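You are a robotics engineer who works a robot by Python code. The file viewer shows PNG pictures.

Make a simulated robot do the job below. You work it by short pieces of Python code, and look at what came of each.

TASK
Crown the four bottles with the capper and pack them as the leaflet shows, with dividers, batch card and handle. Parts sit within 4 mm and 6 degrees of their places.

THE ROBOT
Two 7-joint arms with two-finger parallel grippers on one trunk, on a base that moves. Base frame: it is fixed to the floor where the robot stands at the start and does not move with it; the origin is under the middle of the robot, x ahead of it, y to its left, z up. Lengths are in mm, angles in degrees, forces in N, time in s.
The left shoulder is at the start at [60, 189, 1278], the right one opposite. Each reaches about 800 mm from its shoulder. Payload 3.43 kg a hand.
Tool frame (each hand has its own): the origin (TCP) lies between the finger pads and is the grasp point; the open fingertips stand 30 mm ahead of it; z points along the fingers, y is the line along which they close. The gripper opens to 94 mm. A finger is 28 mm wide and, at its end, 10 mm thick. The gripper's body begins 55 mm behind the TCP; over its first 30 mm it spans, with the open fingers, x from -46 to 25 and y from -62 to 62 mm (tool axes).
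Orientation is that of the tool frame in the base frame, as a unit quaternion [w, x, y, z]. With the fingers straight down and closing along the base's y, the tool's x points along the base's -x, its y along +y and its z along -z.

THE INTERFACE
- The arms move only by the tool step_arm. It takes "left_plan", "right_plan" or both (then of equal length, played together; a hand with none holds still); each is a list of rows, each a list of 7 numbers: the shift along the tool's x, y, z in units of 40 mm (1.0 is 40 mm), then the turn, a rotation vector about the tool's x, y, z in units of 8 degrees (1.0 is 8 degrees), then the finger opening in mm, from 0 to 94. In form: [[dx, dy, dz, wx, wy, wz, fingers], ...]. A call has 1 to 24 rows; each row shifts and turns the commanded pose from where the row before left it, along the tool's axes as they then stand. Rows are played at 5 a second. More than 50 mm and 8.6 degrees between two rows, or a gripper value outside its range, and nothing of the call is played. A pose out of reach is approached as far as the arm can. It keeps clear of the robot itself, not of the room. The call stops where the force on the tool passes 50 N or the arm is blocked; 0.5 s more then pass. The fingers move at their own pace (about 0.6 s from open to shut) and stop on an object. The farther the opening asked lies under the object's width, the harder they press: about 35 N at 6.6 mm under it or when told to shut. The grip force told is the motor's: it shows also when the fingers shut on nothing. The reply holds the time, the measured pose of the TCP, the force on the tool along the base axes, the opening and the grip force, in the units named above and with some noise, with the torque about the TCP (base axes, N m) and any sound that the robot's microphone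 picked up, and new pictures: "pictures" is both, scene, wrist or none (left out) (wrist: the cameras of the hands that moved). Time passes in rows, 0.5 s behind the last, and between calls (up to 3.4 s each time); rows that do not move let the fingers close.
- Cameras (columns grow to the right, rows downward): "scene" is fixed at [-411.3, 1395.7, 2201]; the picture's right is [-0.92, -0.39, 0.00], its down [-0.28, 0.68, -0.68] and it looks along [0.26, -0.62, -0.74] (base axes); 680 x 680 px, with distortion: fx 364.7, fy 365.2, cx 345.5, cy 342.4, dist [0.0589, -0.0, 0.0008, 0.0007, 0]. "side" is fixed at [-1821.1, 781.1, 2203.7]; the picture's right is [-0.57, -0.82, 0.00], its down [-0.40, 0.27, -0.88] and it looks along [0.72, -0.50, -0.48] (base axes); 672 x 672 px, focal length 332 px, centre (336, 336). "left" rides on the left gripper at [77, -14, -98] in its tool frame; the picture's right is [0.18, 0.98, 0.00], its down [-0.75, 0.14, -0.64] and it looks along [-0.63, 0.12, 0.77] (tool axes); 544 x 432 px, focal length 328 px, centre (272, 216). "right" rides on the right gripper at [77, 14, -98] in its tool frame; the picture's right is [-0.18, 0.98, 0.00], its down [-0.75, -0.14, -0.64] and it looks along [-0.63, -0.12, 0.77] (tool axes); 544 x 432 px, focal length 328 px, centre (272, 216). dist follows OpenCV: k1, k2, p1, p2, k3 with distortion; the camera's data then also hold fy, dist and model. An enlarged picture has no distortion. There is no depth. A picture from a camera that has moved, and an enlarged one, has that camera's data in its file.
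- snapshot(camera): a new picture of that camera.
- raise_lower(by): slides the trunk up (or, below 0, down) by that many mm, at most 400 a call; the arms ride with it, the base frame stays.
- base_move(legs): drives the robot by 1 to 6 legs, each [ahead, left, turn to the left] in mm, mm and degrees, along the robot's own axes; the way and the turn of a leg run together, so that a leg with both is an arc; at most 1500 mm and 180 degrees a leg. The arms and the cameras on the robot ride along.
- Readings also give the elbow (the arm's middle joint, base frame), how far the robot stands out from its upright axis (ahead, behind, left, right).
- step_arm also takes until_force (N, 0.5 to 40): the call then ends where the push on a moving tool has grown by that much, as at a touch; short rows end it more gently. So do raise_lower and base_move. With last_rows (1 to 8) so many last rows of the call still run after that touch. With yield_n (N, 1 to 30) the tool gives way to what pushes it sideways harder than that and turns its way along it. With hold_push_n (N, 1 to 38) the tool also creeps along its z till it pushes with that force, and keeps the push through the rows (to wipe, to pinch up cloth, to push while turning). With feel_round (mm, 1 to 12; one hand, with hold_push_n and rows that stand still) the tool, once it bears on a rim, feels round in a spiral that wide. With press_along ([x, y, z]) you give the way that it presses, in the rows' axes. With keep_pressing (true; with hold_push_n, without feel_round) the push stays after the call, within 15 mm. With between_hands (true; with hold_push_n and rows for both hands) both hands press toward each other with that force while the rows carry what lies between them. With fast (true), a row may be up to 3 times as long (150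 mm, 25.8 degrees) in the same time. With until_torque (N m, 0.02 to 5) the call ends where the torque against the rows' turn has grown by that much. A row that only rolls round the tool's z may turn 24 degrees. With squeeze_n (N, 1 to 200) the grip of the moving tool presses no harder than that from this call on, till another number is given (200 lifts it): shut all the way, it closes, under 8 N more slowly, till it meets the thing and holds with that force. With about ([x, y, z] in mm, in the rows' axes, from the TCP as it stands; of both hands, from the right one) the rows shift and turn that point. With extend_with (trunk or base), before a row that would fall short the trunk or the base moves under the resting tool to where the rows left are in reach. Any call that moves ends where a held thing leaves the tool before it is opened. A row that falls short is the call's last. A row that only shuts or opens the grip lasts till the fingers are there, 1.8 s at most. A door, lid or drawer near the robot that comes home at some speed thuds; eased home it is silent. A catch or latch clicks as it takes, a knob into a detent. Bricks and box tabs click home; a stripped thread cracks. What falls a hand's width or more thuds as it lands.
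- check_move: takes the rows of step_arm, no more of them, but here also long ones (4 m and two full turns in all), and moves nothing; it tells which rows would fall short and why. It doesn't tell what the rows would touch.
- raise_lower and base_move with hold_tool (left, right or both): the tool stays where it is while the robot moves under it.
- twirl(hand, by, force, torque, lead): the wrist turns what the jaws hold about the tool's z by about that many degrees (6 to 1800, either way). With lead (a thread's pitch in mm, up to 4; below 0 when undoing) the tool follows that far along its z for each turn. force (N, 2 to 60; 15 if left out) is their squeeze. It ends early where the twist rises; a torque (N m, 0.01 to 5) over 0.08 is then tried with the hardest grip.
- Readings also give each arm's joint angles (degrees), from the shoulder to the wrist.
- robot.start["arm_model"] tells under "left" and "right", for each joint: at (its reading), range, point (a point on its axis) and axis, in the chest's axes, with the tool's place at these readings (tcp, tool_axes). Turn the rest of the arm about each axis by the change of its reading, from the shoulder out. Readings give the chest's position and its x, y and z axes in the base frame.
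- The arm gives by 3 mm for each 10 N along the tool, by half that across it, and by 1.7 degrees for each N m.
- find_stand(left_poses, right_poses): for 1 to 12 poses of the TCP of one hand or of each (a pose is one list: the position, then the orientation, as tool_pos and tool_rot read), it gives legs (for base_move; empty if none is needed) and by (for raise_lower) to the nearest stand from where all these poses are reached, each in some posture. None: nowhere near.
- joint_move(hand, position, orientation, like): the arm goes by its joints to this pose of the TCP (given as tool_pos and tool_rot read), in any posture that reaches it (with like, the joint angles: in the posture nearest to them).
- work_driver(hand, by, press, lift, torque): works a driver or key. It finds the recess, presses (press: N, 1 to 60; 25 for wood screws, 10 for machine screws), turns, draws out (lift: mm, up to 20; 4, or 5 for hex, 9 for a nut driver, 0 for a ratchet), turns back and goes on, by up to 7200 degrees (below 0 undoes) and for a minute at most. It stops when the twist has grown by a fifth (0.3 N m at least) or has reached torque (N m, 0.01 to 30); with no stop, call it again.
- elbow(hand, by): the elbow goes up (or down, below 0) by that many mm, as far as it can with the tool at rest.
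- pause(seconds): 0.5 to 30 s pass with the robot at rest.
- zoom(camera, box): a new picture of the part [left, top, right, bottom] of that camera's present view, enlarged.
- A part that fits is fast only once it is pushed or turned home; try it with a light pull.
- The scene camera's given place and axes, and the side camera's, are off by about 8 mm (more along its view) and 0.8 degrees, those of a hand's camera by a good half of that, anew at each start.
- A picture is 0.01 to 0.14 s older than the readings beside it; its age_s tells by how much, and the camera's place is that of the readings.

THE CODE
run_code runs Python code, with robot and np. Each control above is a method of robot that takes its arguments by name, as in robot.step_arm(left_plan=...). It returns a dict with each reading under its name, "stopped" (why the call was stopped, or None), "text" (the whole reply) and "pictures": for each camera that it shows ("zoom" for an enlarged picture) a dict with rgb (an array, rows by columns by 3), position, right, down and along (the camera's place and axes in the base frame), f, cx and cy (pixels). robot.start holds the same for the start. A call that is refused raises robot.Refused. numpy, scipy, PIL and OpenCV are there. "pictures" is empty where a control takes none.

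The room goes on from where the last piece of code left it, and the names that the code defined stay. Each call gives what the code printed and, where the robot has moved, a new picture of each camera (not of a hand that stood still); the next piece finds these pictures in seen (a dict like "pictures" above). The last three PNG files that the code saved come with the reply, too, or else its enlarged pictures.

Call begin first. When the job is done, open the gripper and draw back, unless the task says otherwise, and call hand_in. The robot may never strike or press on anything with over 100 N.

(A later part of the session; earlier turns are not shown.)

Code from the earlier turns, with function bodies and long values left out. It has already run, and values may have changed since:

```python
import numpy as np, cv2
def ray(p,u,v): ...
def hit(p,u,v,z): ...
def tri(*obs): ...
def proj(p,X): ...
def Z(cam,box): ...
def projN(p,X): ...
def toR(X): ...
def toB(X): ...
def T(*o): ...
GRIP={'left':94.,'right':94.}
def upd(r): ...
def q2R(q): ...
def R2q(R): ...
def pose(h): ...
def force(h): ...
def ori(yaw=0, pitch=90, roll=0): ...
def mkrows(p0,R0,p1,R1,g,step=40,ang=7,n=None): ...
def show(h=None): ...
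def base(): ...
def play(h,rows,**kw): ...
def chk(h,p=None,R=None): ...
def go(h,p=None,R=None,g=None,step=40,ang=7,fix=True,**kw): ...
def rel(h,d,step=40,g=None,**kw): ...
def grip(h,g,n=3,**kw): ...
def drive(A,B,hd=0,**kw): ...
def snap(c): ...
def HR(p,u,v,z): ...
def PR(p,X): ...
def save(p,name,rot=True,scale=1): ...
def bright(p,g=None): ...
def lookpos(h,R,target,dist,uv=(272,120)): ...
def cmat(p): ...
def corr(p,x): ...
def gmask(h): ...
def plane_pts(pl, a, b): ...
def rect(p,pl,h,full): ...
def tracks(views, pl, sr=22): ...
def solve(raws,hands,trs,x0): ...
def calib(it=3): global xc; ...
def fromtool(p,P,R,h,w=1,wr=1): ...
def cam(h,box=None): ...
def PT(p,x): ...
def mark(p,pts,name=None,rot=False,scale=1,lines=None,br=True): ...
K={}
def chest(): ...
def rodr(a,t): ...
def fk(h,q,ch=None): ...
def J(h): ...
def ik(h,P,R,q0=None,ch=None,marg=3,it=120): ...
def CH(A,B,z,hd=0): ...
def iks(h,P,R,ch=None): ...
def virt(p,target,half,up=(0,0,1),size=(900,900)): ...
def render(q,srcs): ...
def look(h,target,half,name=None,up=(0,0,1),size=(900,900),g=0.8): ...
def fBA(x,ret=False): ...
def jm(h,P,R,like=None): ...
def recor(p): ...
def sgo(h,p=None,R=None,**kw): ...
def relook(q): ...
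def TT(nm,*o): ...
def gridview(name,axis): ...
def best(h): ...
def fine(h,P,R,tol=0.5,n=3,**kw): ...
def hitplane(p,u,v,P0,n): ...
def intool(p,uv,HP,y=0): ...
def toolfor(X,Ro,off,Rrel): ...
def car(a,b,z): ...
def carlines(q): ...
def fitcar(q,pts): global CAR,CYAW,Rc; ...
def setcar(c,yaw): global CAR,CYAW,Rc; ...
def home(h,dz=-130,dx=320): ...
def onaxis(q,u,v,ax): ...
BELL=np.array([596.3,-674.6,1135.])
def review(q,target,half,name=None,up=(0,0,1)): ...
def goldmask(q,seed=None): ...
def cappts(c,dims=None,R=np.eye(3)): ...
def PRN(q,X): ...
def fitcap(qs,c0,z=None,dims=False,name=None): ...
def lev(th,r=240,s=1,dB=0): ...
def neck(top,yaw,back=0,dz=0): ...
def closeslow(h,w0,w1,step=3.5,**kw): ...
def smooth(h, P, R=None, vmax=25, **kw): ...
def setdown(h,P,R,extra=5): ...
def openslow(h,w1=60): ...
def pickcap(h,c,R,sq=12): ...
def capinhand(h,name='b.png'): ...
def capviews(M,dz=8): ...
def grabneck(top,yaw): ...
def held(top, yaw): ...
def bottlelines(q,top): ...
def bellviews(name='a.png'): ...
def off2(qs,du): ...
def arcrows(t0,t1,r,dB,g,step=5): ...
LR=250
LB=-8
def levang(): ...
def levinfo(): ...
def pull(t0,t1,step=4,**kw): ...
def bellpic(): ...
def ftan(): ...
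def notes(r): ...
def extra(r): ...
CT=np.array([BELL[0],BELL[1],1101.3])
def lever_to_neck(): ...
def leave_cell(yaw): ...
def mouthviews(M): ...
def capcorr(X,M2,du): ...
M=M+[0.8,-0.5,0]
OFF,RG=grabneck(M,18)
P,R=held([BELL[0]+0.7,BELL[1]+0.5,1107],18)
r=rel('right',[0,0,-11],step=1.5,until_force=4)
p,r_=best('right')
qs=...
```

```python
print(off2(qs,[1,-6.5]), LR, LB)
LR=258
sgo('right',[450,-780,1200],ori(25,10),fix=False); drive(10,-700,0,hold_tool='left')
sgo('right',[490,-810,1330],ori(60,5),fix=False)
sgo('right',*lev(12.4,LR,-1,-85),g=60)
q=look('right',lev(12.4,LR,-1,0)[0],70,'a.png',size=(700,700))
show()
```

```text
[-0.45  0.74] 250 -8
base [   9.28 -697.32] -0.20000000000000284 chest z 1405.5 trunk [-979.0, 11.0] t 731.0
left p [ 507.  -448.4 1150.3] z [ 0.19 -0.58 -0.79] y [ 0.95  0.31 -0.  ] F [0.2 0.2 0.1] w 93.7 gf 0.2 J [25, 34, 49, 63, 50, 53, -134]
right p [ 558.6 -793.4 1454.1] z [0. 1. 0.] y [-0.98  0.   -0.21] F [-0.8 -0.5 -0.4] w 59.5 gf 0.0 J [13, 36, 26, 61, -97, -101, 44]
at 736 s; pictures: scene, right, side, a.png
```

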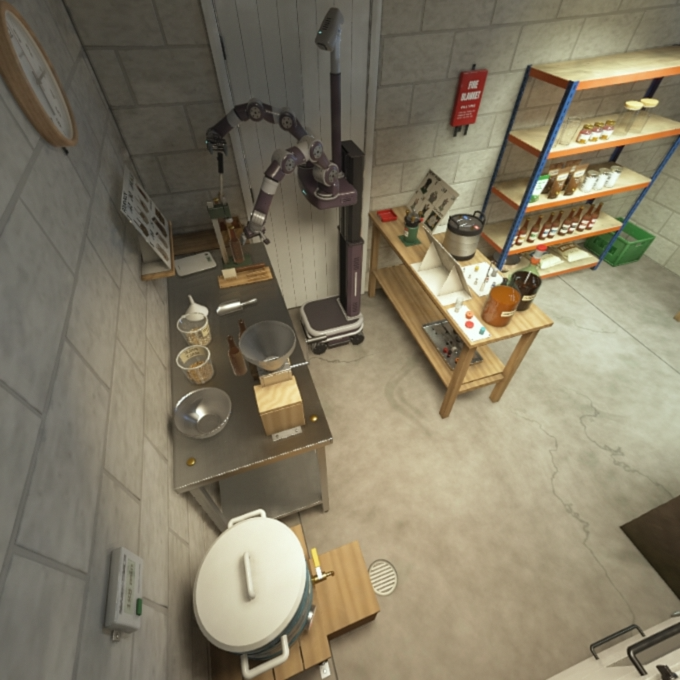

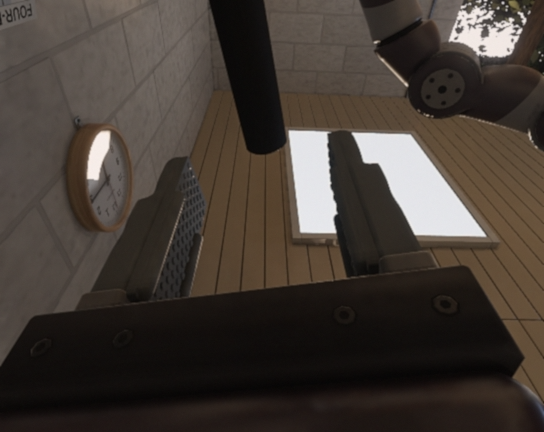

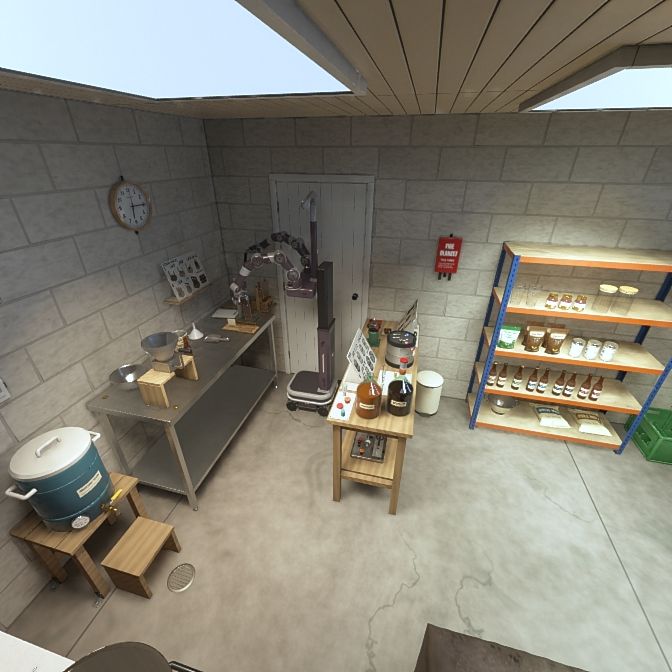

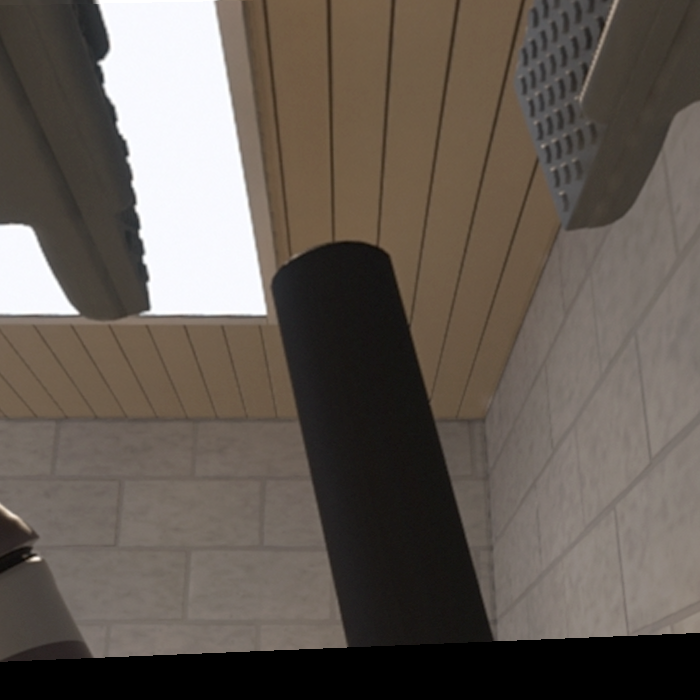

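```python
sgo('right',*lev(12.4,LR,-1,LB),step=20,until_force=4); grip('right',40,4,squeeze_n=18); levinfo()
r=pull(12.4,88,until_force=15)
save(bellpic(),'a.png',False)
```

```text
ang 12.6 r 257.6 Ftan -0.5 Frad 0.1 FB 0.2 w 40.7 gf 0.0 [4, 34, 27, 64, -92, -93, 43]
ang 87.7 r 262.6 Ftan 2.4 Frad 1.3 FB -2.2 w 40.9 gf 1.1 [6, 27, 73, 75, -97, -91, -83]
at 756 s; pictures: scene, right, side, a.png
```

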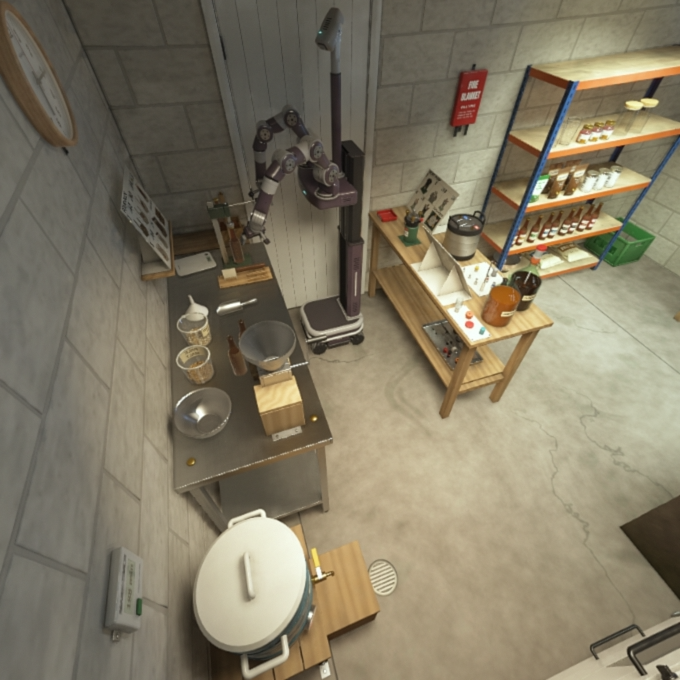

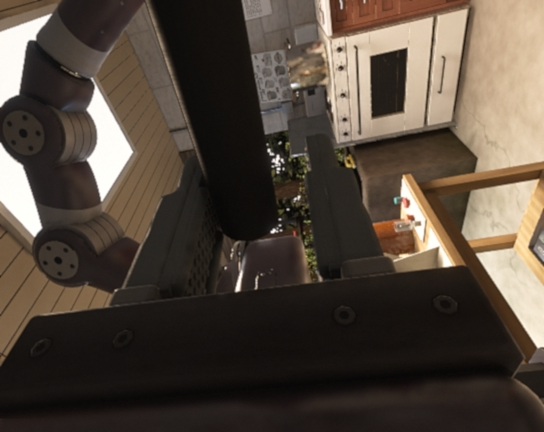

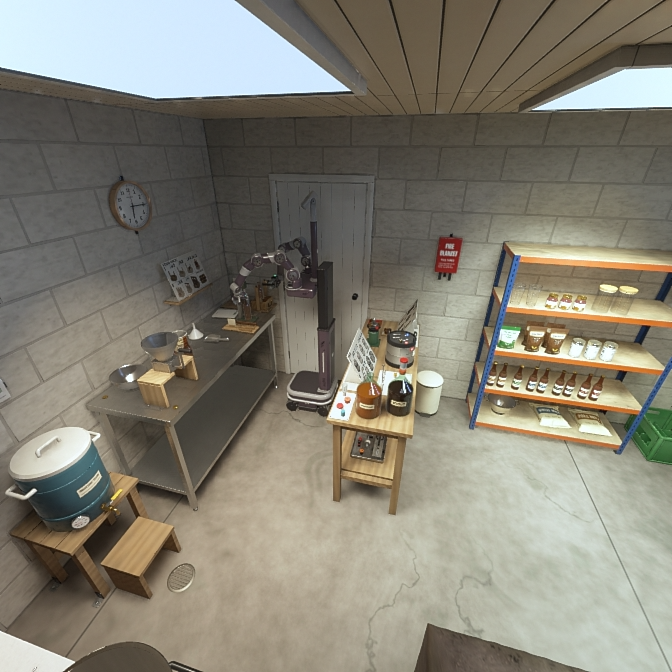

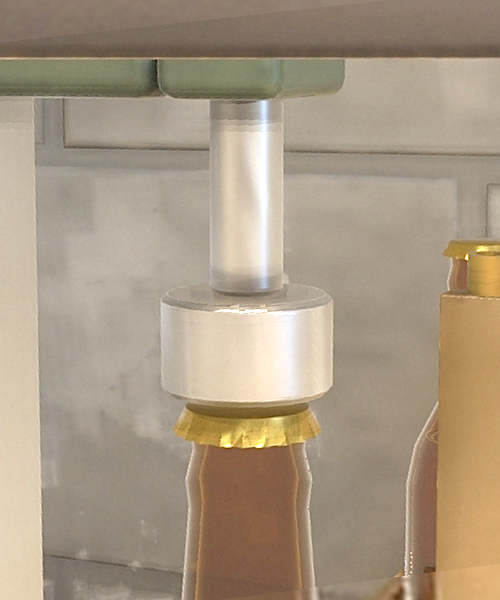

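```python
def crimp(maxn=30,fmax=36):
    th=levang()
    for i in range(maxn):
        f=ftan(); st=1.0 if f<5 else (0.5 if f<20 else 0.3)
        r=upd(robot.step_arm(right_plan=arcrows(th,th+st,LR,LB,GRIP['right'],st)+[[0,0,0,0,0,0,GRIP['right']]])); th+=st
        ex=extra(r); print('%.1f'%th,end=' '); levinfo()
        if ex or r['stopped']: print(ex,r['stopped']); 
        if r['stopped'] or any('snap' in e for e in ex) or ftan()>fmax or r['right_gripper_width']>55: break
    return r
r=crimp()
save(bellpic(),'a.png',False)
```

```text
88.7 ang 89.1 r 262.0 Ftan 1.8 Frad 0.6 FB -0.7 w 40.9 gf 1.1 [7, 28, 73, 74, -96, -91, -84]
89.7 ang 89.9 r 263.5 Ftan 2.8 Frad 0.5 FB 0.9 w 40.9 gf 1.1 [7, 29, 73, 73, -97, -90, -85]
90.7 ang 91.1 r 261.8 Ftan 2.5 Frad 0.5 FB 1.7 w 40.9 gf 1.3 [7, 30, 74, 72, -97, -90, -86]
91.7 ang 91.9 r 260.0 Ftan 2.6 Frad 0.6 FB -0.7 w 40.9 gf 1.3 [7, 32, 74, 70, -97, -91, -87]
92.7 ang 93.1 r 260.5 Ftan 2.7 Frad -0.5 FB -0.3 w 40.9 gf 1.6 [7, 32, 74, 70, -97, -90, -88]
93.7 ang 93.9 r 260.6 Ftan 3.3 Frad -0.4 FB -0.4 w 41.0 gf 1.3 [7, 33, 74, 68, -97, -90, -90]
94.7 ang 95.0 r 260.7 Ftan 3.8 Frad -1.0 FB 0.7 w 41.2 gf 2.2 [7, 35, 74, 67, -97, -91, -91]
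95.7 ang 95.9 r 261.2 Ftan 8.0 Frad -3.3 FB 1.3 w 41.8 gf 3.9 [7, 35, 74, 67, -97, -90, -92]
96.2 ang 96.0 r 259.8 Ftan 9.1 Frad -3.6 FB 1.8 w 42.0 gf 5.3 [7, 36, 74, 66, -97, -91, -92]
96.7 ang 96.3 r 260.8 Ftan 13.1 Frad -3.6 FB 1.7 w 42.2 gf 6.5 [7, 36, 74, 66, -97, -91, -92]
97.2 ang 96.7 r 260.1 Ftan 16.2 Frad -4.0 FB 2.4 w 42.7 gf 7.1 [7, 37, 74, 65, -97, -91, -93]
97.7 ang 97.3 r 260.0 Ftan 18.9 Frad -3.1 FB 1.7 w 43.2 gf 9.6 [7, 38, 74, 64, -97, -91, -93]
98.2 ang 97.4 r 259.8 Ftan 23.6 Frad -4.1 FB 1.8 w 43.0 gf 12.1 [7, 38, 74, 64, -97, -91, -94]
98.5 ang 97.6 r 259.7 Ftan 25.7 Frad -3.6 FB 1.5 w 43.3 gf 12.3 [7, 38, 74, 64, -97, -91, -94]
98.8 ang 97.6 r 260.0 Ftan 26.7 Frad -3.5 FB 2.0 w 43.6 gf 13.8 [7, 38, 74, 64, -97, -91, -94]
99.1 ang 95.7 r 258.3 Ftan 14.7 Frad -3.2 FB 1.3 w 58.0 gf 12.1 [6, 37, 74, 65, -96, -93, -93]
['heard: snap', 'stopped in row 2 (right hand): the force on the tool passed its limit at 63 N (the readings are from after the stop); the commanded pose is now the measured one'] stopped in row 2 (right hand): the force on the tool passed its limit at 63 N (the readings are from after the stop); the commanded pose is now the measured one
at 766 s; hardest force stop 63 N; pictures: scene, right, side, a.png
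```

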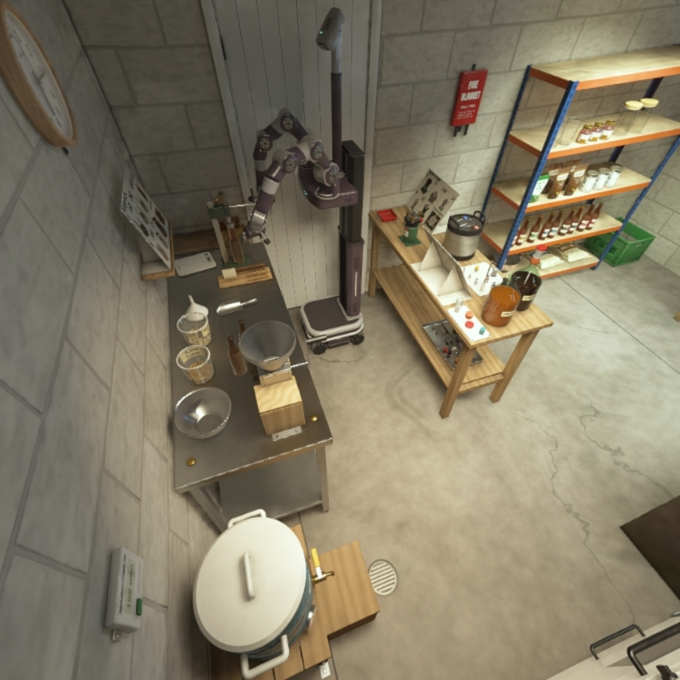

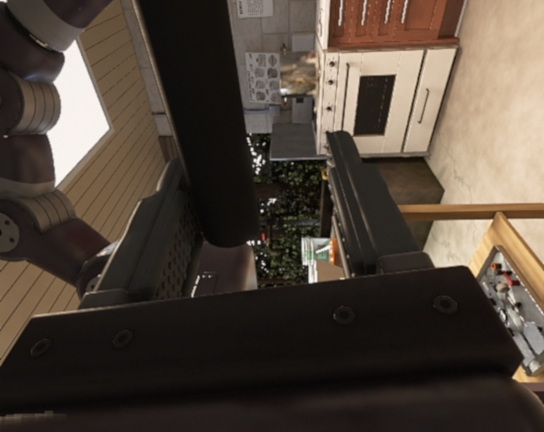

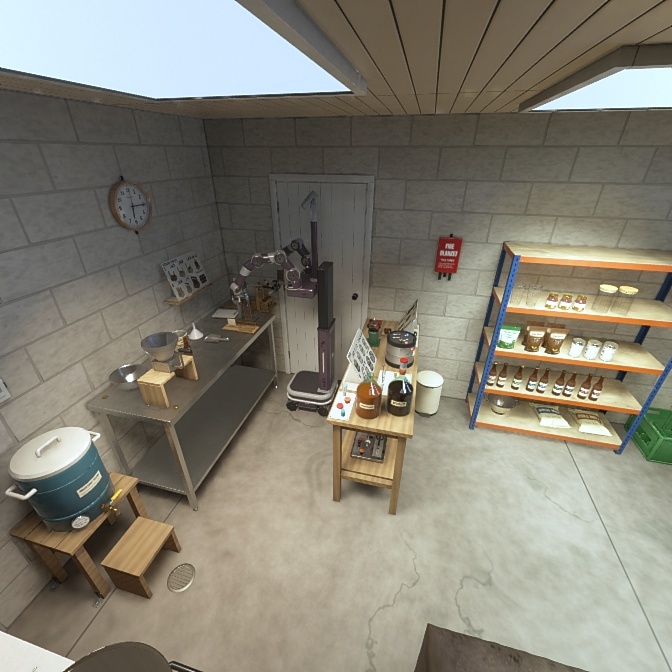

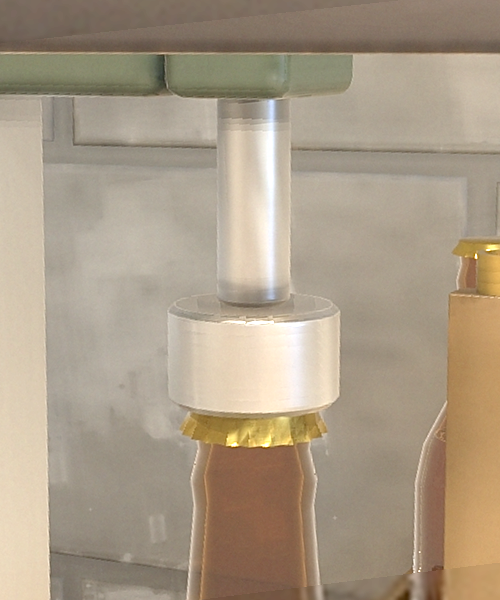

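```python
def lever_back():
    pull(levang(),90,step=1.5); go('right',*lev(88,LR-4,-1,LB),fix=False); grip('right',40,2,squeeze_n=200); levinfo()
    r=pull(88,12.0)
    grip('right',60,3); levinfo()
    sgo('right',*lev(12.4,LR,-1,-85),step=20,fix=False)
lever_back()
q=look('right',lev(12.4,LR,-1,0)[0],70,size=(600,600))
save(np.hstack([bellpic(),q['rgb']]),'a.png',False)
```

```text
ang 90.6 r 259.2 Ftan 1.6 Frad -0.1 FB 0.3 w 40.1 gf 0.9 [7, 31, 74, 71, -97, -92, -88]
ang 88.3 r 254.4 Ftan 2.5 Frad 0.2 FB -0.3 w 40.1 gf 1.6 [6, 29, 72, 73, -97, -91, -82]
ang 11.0 r 254.3 Ftan 0.1 Frad -0.1 FB 0.1 w 39.8 gf 0.1 [4, 36, 26, 61, -92, -94, 45]
ang 11.0 r 254.2 Ftan 0.5 Frad 0.1 FB 0.2 w 59.8 gf 0.1 [4, 36, 26, 61, -92, -94, 45]
at 776 s; pictures: scene, right, side, a.png
```

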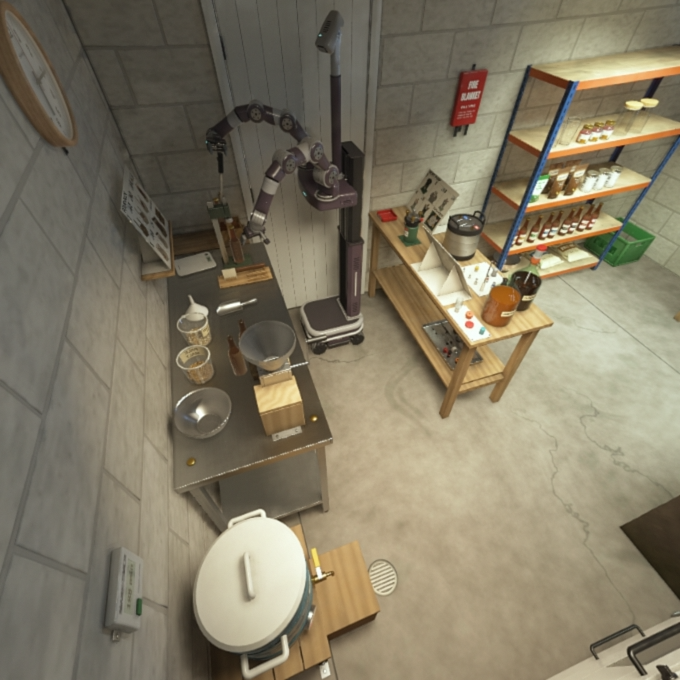

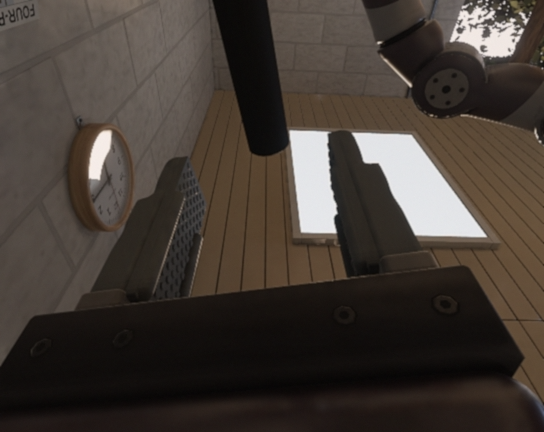

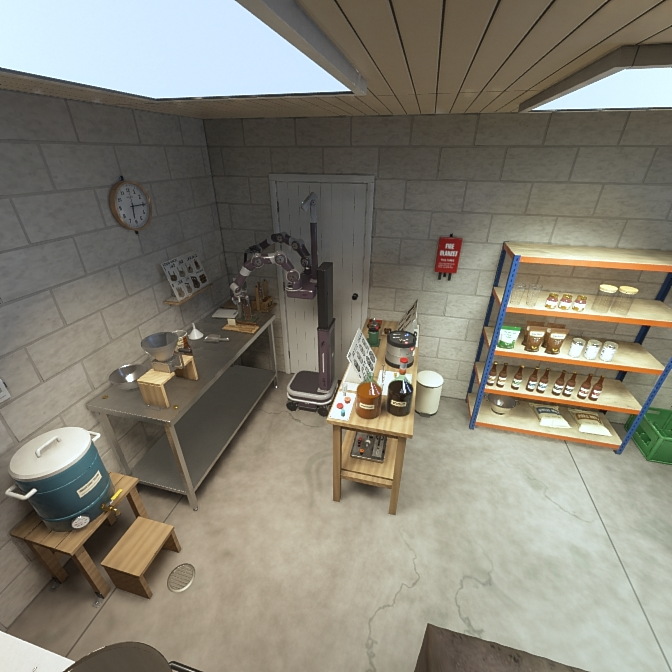

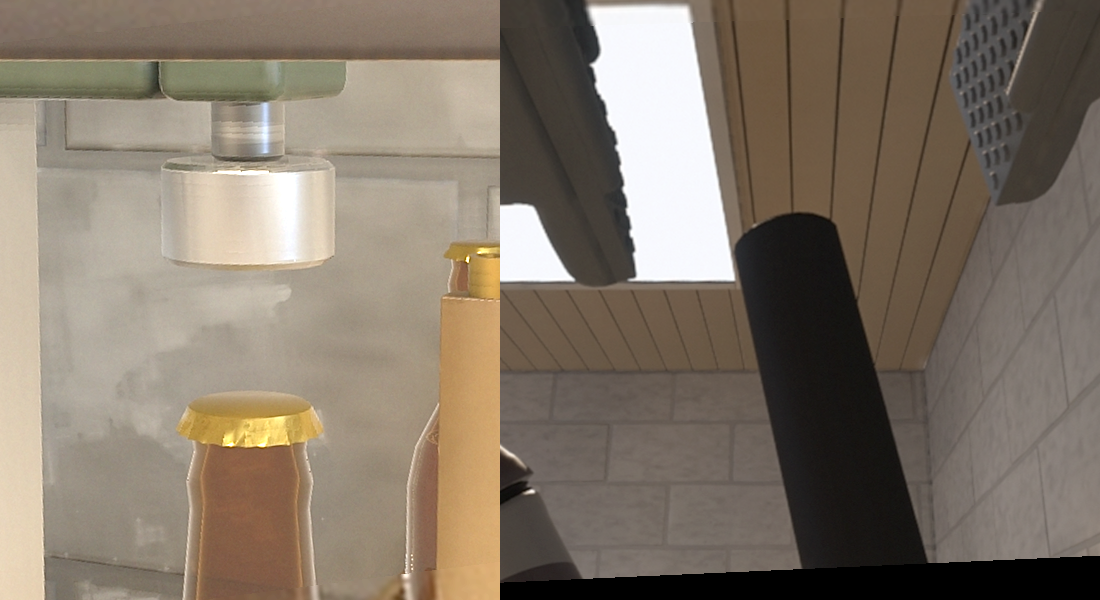

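```python
lever_to_neck(); OFF,RG=grabneck(CT+[-0.4,0.7,0],18)
rel('right',[0,0,7],step=3); show('right')
smooth('right',*held([490,-680,1109],18),vmax=15)
smooth('right',*held([490,-700,1220],18))
smooth('right',*held([500,-880,1220],5))
sgo('left',[430,-520,1170],ori(-50,62),fix=False); sgo('left',[400,-760,1110],ori(-45,60))
show()
q=look('left',car(0,0,960),140,size=(900,900)); K['c']=q
mark(q,[],'a.png',lines=carlines(q),br=False)
```

```text
fine err [0.8 0.4 0.4] 0.29
right p [ 584.5 -677.4 1074.5] z [ 0.93  0.31 -0.21] y [-0.32  0.95  0.  ] F [ 0.8  0.  -0.1] w 29.6 gf 35.1 J [-25, 57, 54, 59, 6, -68, -1]
top in tool [-29.36   0.31   5.53]
right p [ 583.1 -678.6 1080.4] z [ 0.93  0.31 -0.22] y [-0.32  0.95 -0.  ] F [-1.4 -0.1 -5.3] w 29.6 gf 34.5 J [-25, 56, 54, 60, 6, -68, -1]
left p [ 399.  -758.8 1110. ] z [ 0.35 -0.35 -0.87] y [ 0.71  0.71 -0.  ] F [ 0.1 -1.1  0. ] w 93.7 gf 0.0 J [-35, -4, 91, 64, 110, 5, -119]
right p [ 489.3 -882.  1193.2] z [ 0.97  0.09 -0.21] y [-0.09  1.   -0.  ] F [-0.   0.1 -6. ] w 29.1 gf 33.8 J [3, 17, 69, 99, -8, -83, -1]
at 805 s; pictures: scene, right, left, side, a.png
```

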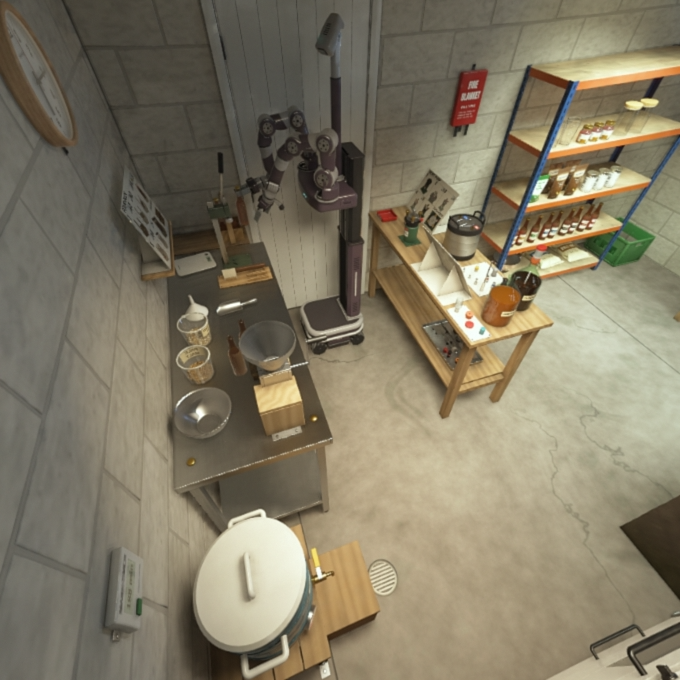

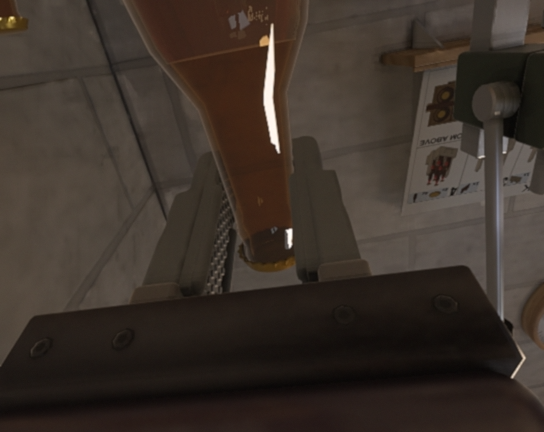

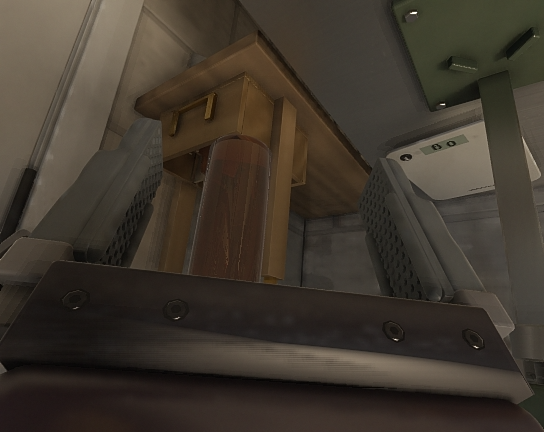

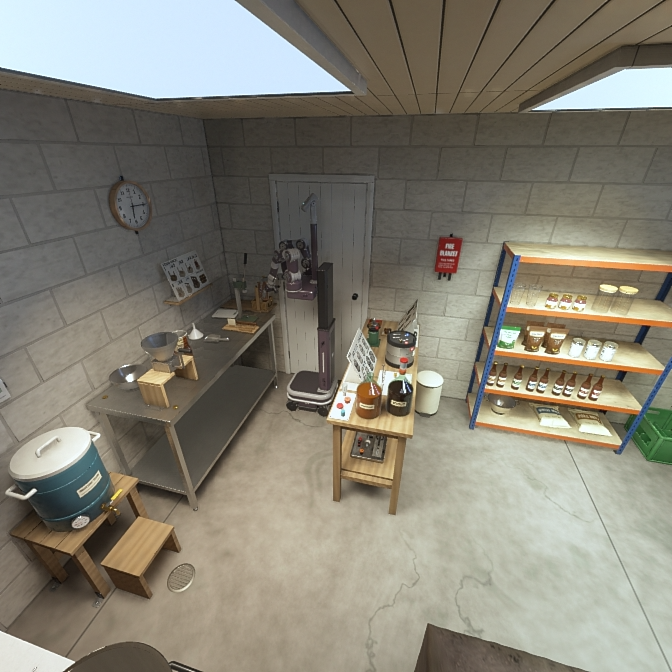

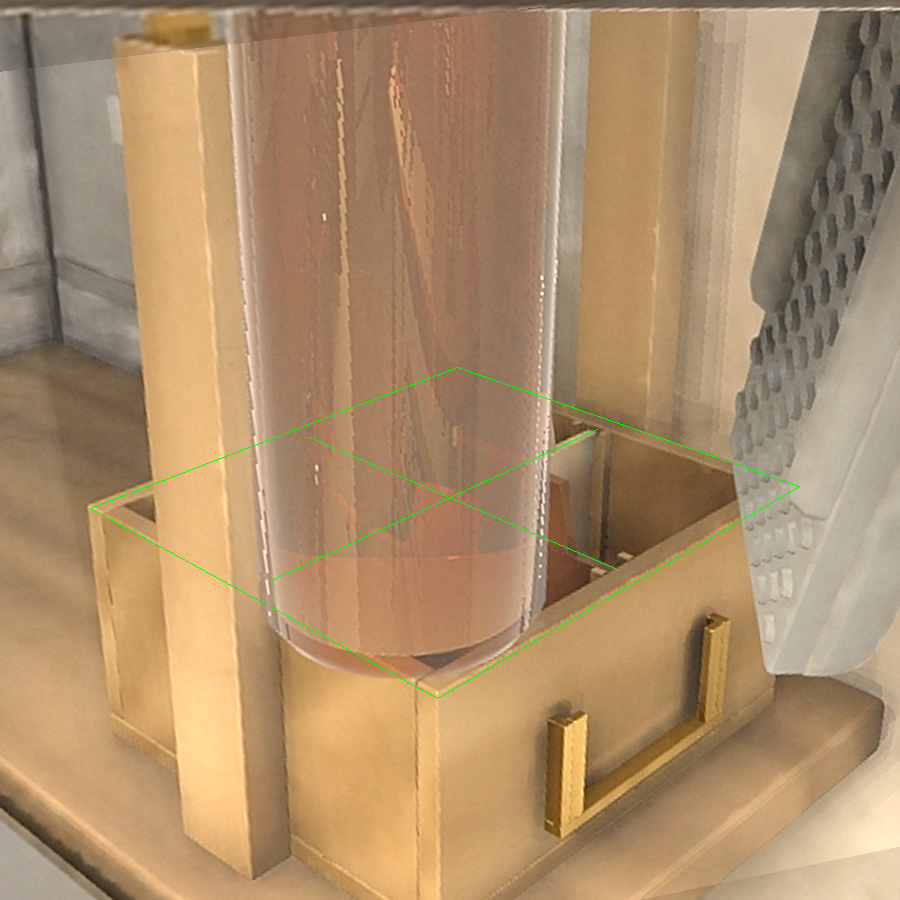

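```python
FL=car(34.9,38.5,1212); print(FL)
smooth('right',*held([510,FL[1]-1,1215],12))
P,R=held(FL+[-2.5,0,0],12); r=smooth('right',P,R,vmax=15,until_force=2.5); fine('right',P,R,n=1,tol=0.6,until_force=2.5); show('right')
p,r_=best('right'); top=p+r_@OFF; print(top)
q=look('left',car(20,20,990),110,size=(900,900)); K['c']=q
mark(q,[],'a.png',lines=carlines(q)+bottlelines(q,np.r_[FL[:2],top[2]]),br=False)
```

```text
[ 634.93 -959.01 1212.  ]
fine err [-0.9  0.2  0.6] 0.3
right p [ 622.6 -961.3 1184.3] z [ 0.95  0.21 -0.21] y [-0.21  0.98 -0.  ] F [-0.3 -0.6 -5.4] w 29.3 gf 33.0 J [18, 37, 52, 73, -34, -63, 10]
[ 633.34 -959.14 1211.36]
at 813 s; pictures: scene, right, side, a.png
```

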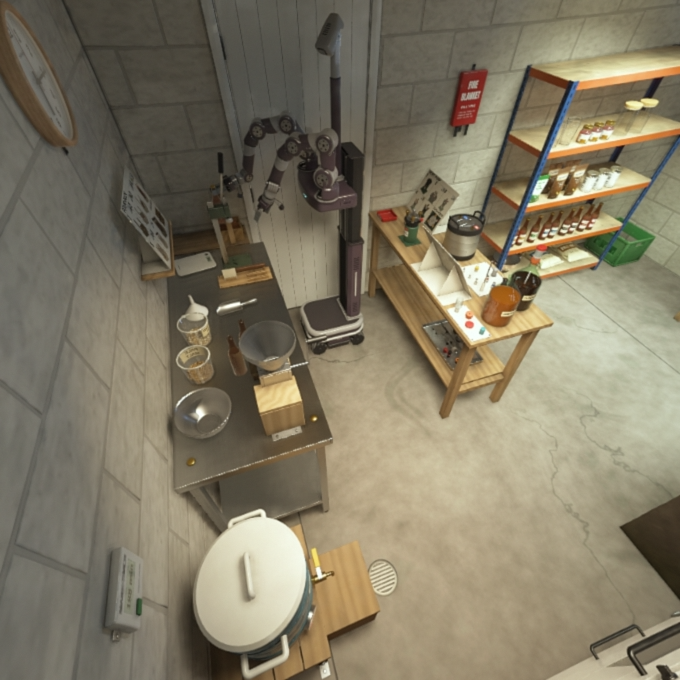

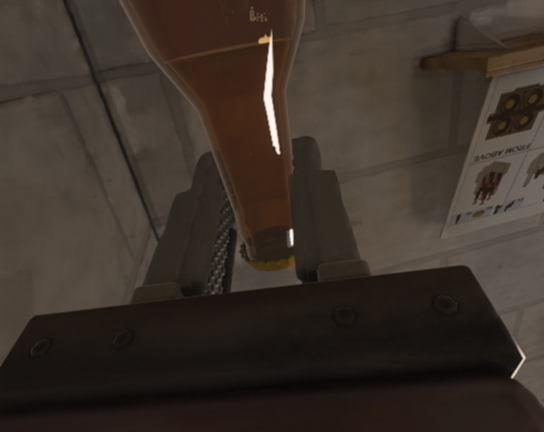

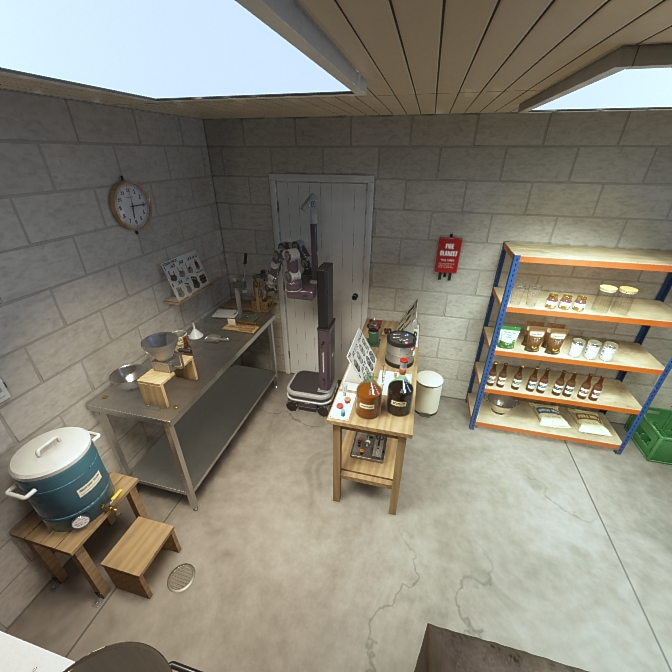

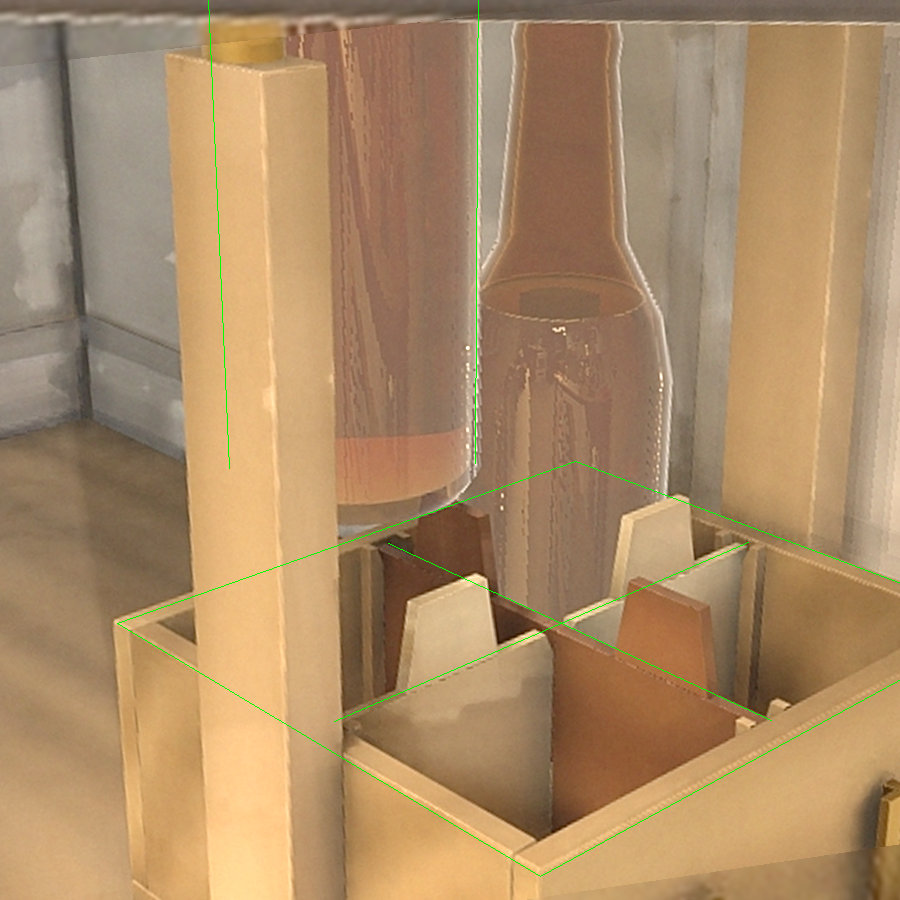

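```python
r=rel('right',[0.5,0.3,-50],step=5,until_force=2.5); show('right')
p,r_=best('right'); top=p+r_@OFF; print(top)
q=look('left',car(20,20,990),110,size=(900,900)); K['c']=q
mark(q,[],'a.png',lines=carlines(q)+bottlelines(q,np.r_[FL[:2],top[2]]),br=False)
```

```text
right p [ 623.  -961.3 1134. ] z [ 0.96  0.21 -0.21] y [-0.21  0.98  0.01] F [-1.  -0.3 -5.5] w 29.3 gf 32.6 J [18, 47, 52, 66, -33, -65, 9]
[ 633.12 -958.42 1161.66]
at 816 s; pictures: scene, right, side, a.png
```

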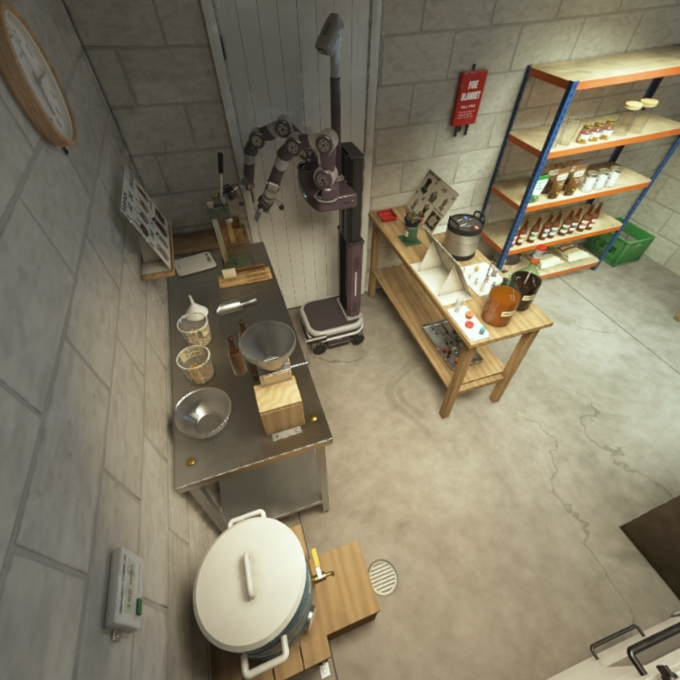

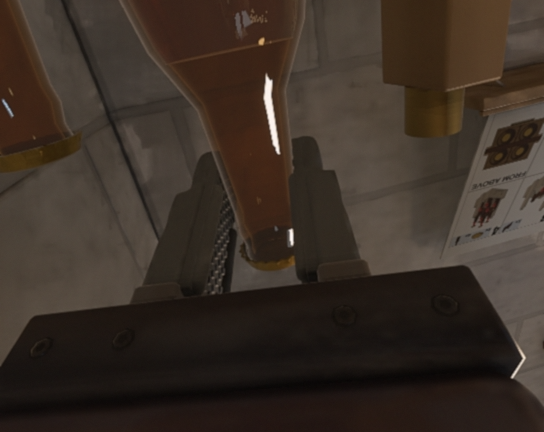

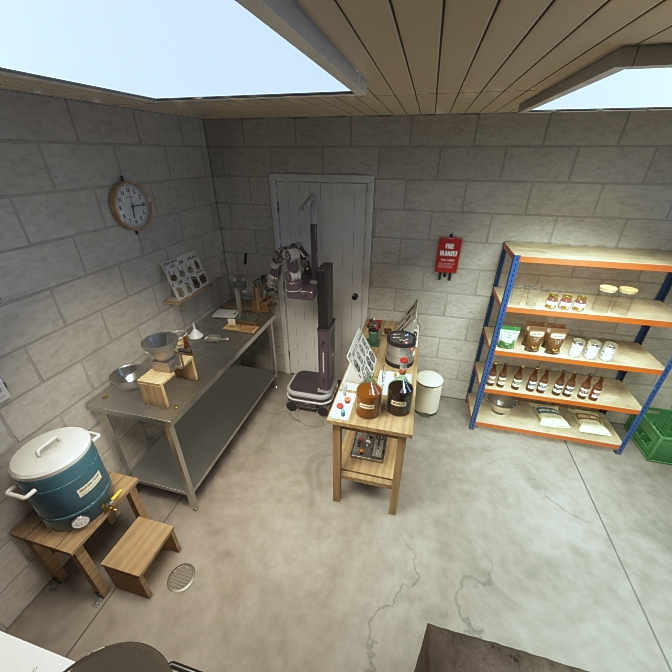

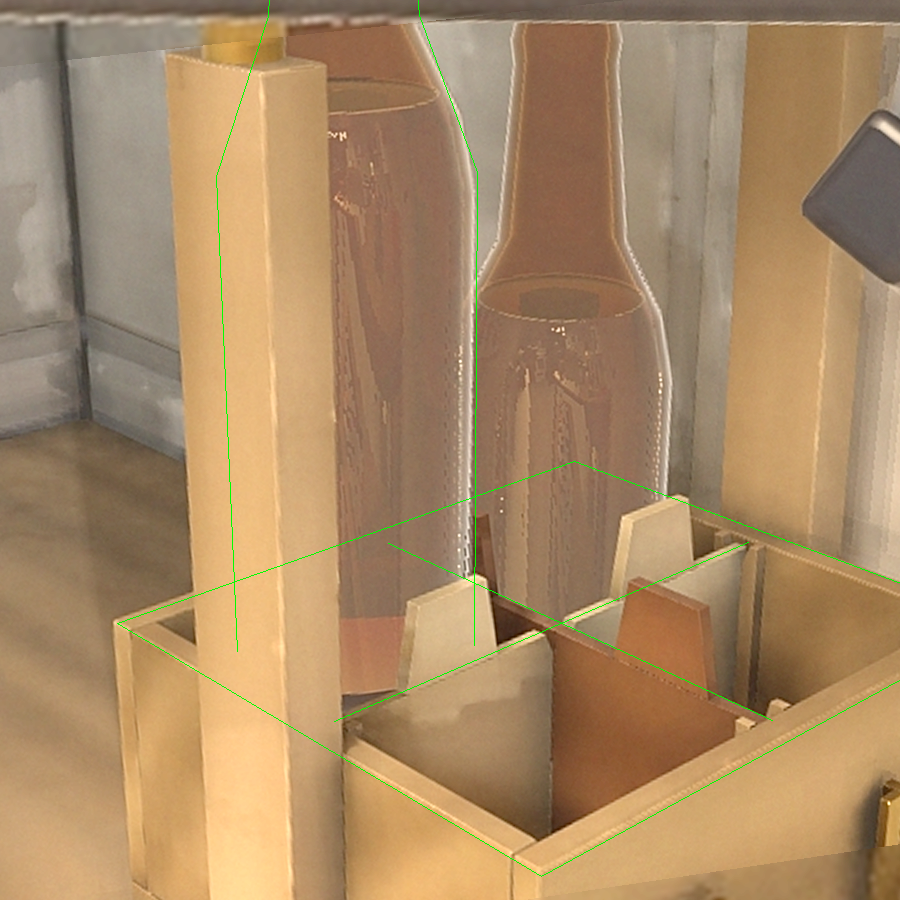

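```python
r=rel('right',[0,-0.4,-55],step=5,until_force=2.5); show('right')
if not r['stopped']:
    r=rel('right',[0,0,-13],step=1.5,until_force=4); show('right')
p,r_=best('right'); top=p+r_@OFF; print(top)
q=look('left',car(20,20,990),110,size=(900,900)); K['c']=q
mark(q,[],'a.png',lines=carlines(q)+bottlelines(q,np.r_[FL[:2],top[2]]),br=False)
```

```text
right p [ 623.4 -962.6 1080.1] z [ 0.96  0.21 -0.21] y [-0.21  0.98  0.01] F [ 0.8 -0.3 -6. ] w 29.3 gf 33.2 J [18, 59, 50, 58, -33, -67, 8]
  >> stopped in row 9 (right hand): the force on the tool changed by as much as was asked; the commanded pose now l | 
right p [ 622.3 -964.3 1070.9] z [ 0.95  0.21 -0.21] y [-0.21  0.98  0.01] F [ 1.  -0.8 -2.4] w 29.3 gf 32.9 J [18, 61, 49, 57, -33, -67, 8]
[ 633.7  -962.45 1097.83]
at 821 s; pictures: scene, right, side, a.png
```

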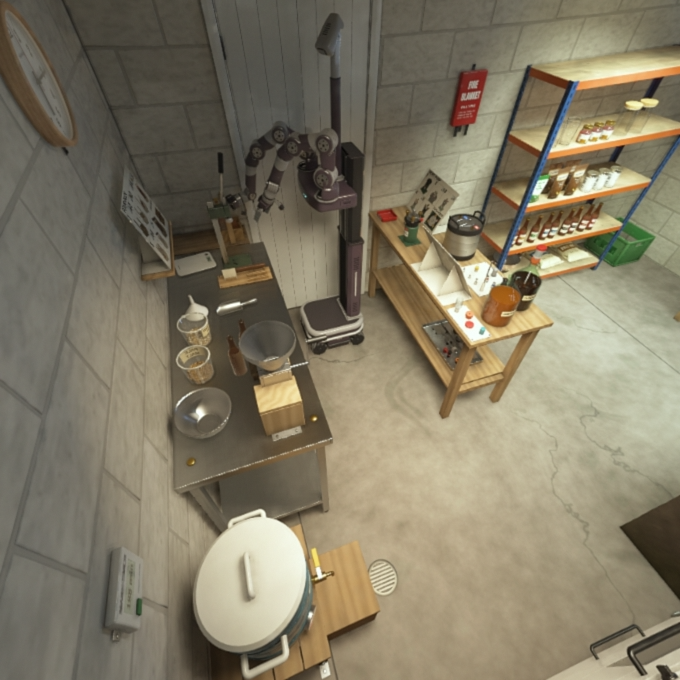

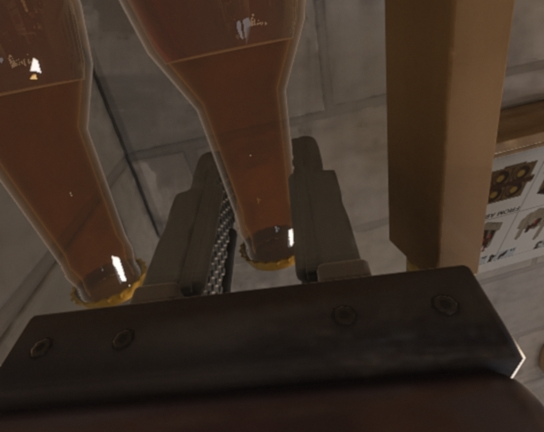

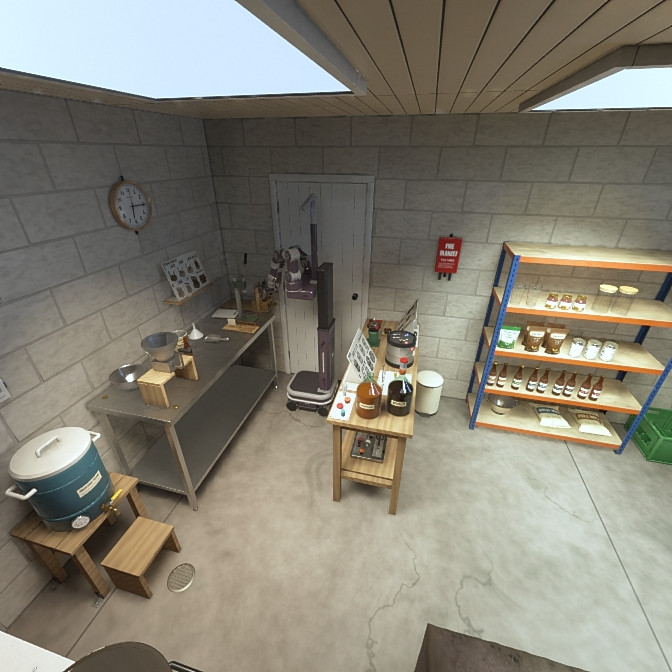

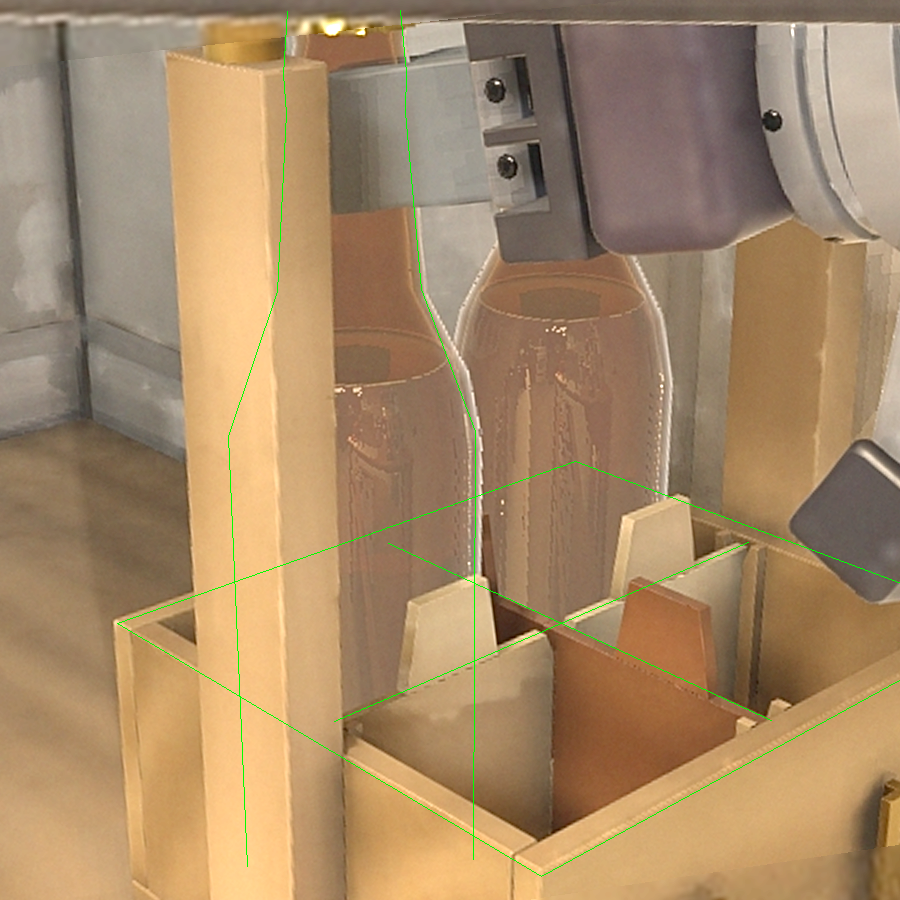

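```python
def topnow():
    p,r_=best('right'); return p+r_@OFF
def centre_down(target,n=3,tol=0.9):
    for i in range(n):
        t=topnow(); d=np.r_[(target-t)[:2],0]; print('top',t.round(1),'err',d.round(1))
        if np.linalg.norm(d)<tol: break
        rel('right',[0,0,3],step=3); d[:2]=(target-topnow())[:2]; rel('right',d,step=2)
        r=rel('right',[0,0,-7],step=1.5,until_force=4)
    print('top',topnow().round(1),force('right').round(1))
centre_down(FL+[-1,0,0])
q=look('left',car(20,20,990),110,size=(900,900)); K['c']=q
mark(q,[],'a.png',lines=carlines(q)+bottlelines(q,np.r_[FL[:2],1098]),br=False)
```

```text
top [ 633.7 -962.5 1097.8] err [0.2 3.4 0. ]
  >> stopped in row 5 (right hand): the force on the tool changed by as much as was asked; the commanded pose now l | 
top [ 634.7 -958.3 1097.8] err [-0.7 -0.7  0. ]
  >> stopped in row 4 (right hand): the force on the tool changed by as much as was asked; the commanded pose now l | 
top [ 632.7 -959.9 1098.9] err [1.2 0.9 0. ]
  >> stopped in row 5 (right hand): the force on the tool changed by as much as was asked; the commanded pose now l | 
top [ 633.1 -957.6 1098.2] [ 0.8  0.6 -3.1]
at 829 s; pictures: scene, side, a.png
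```

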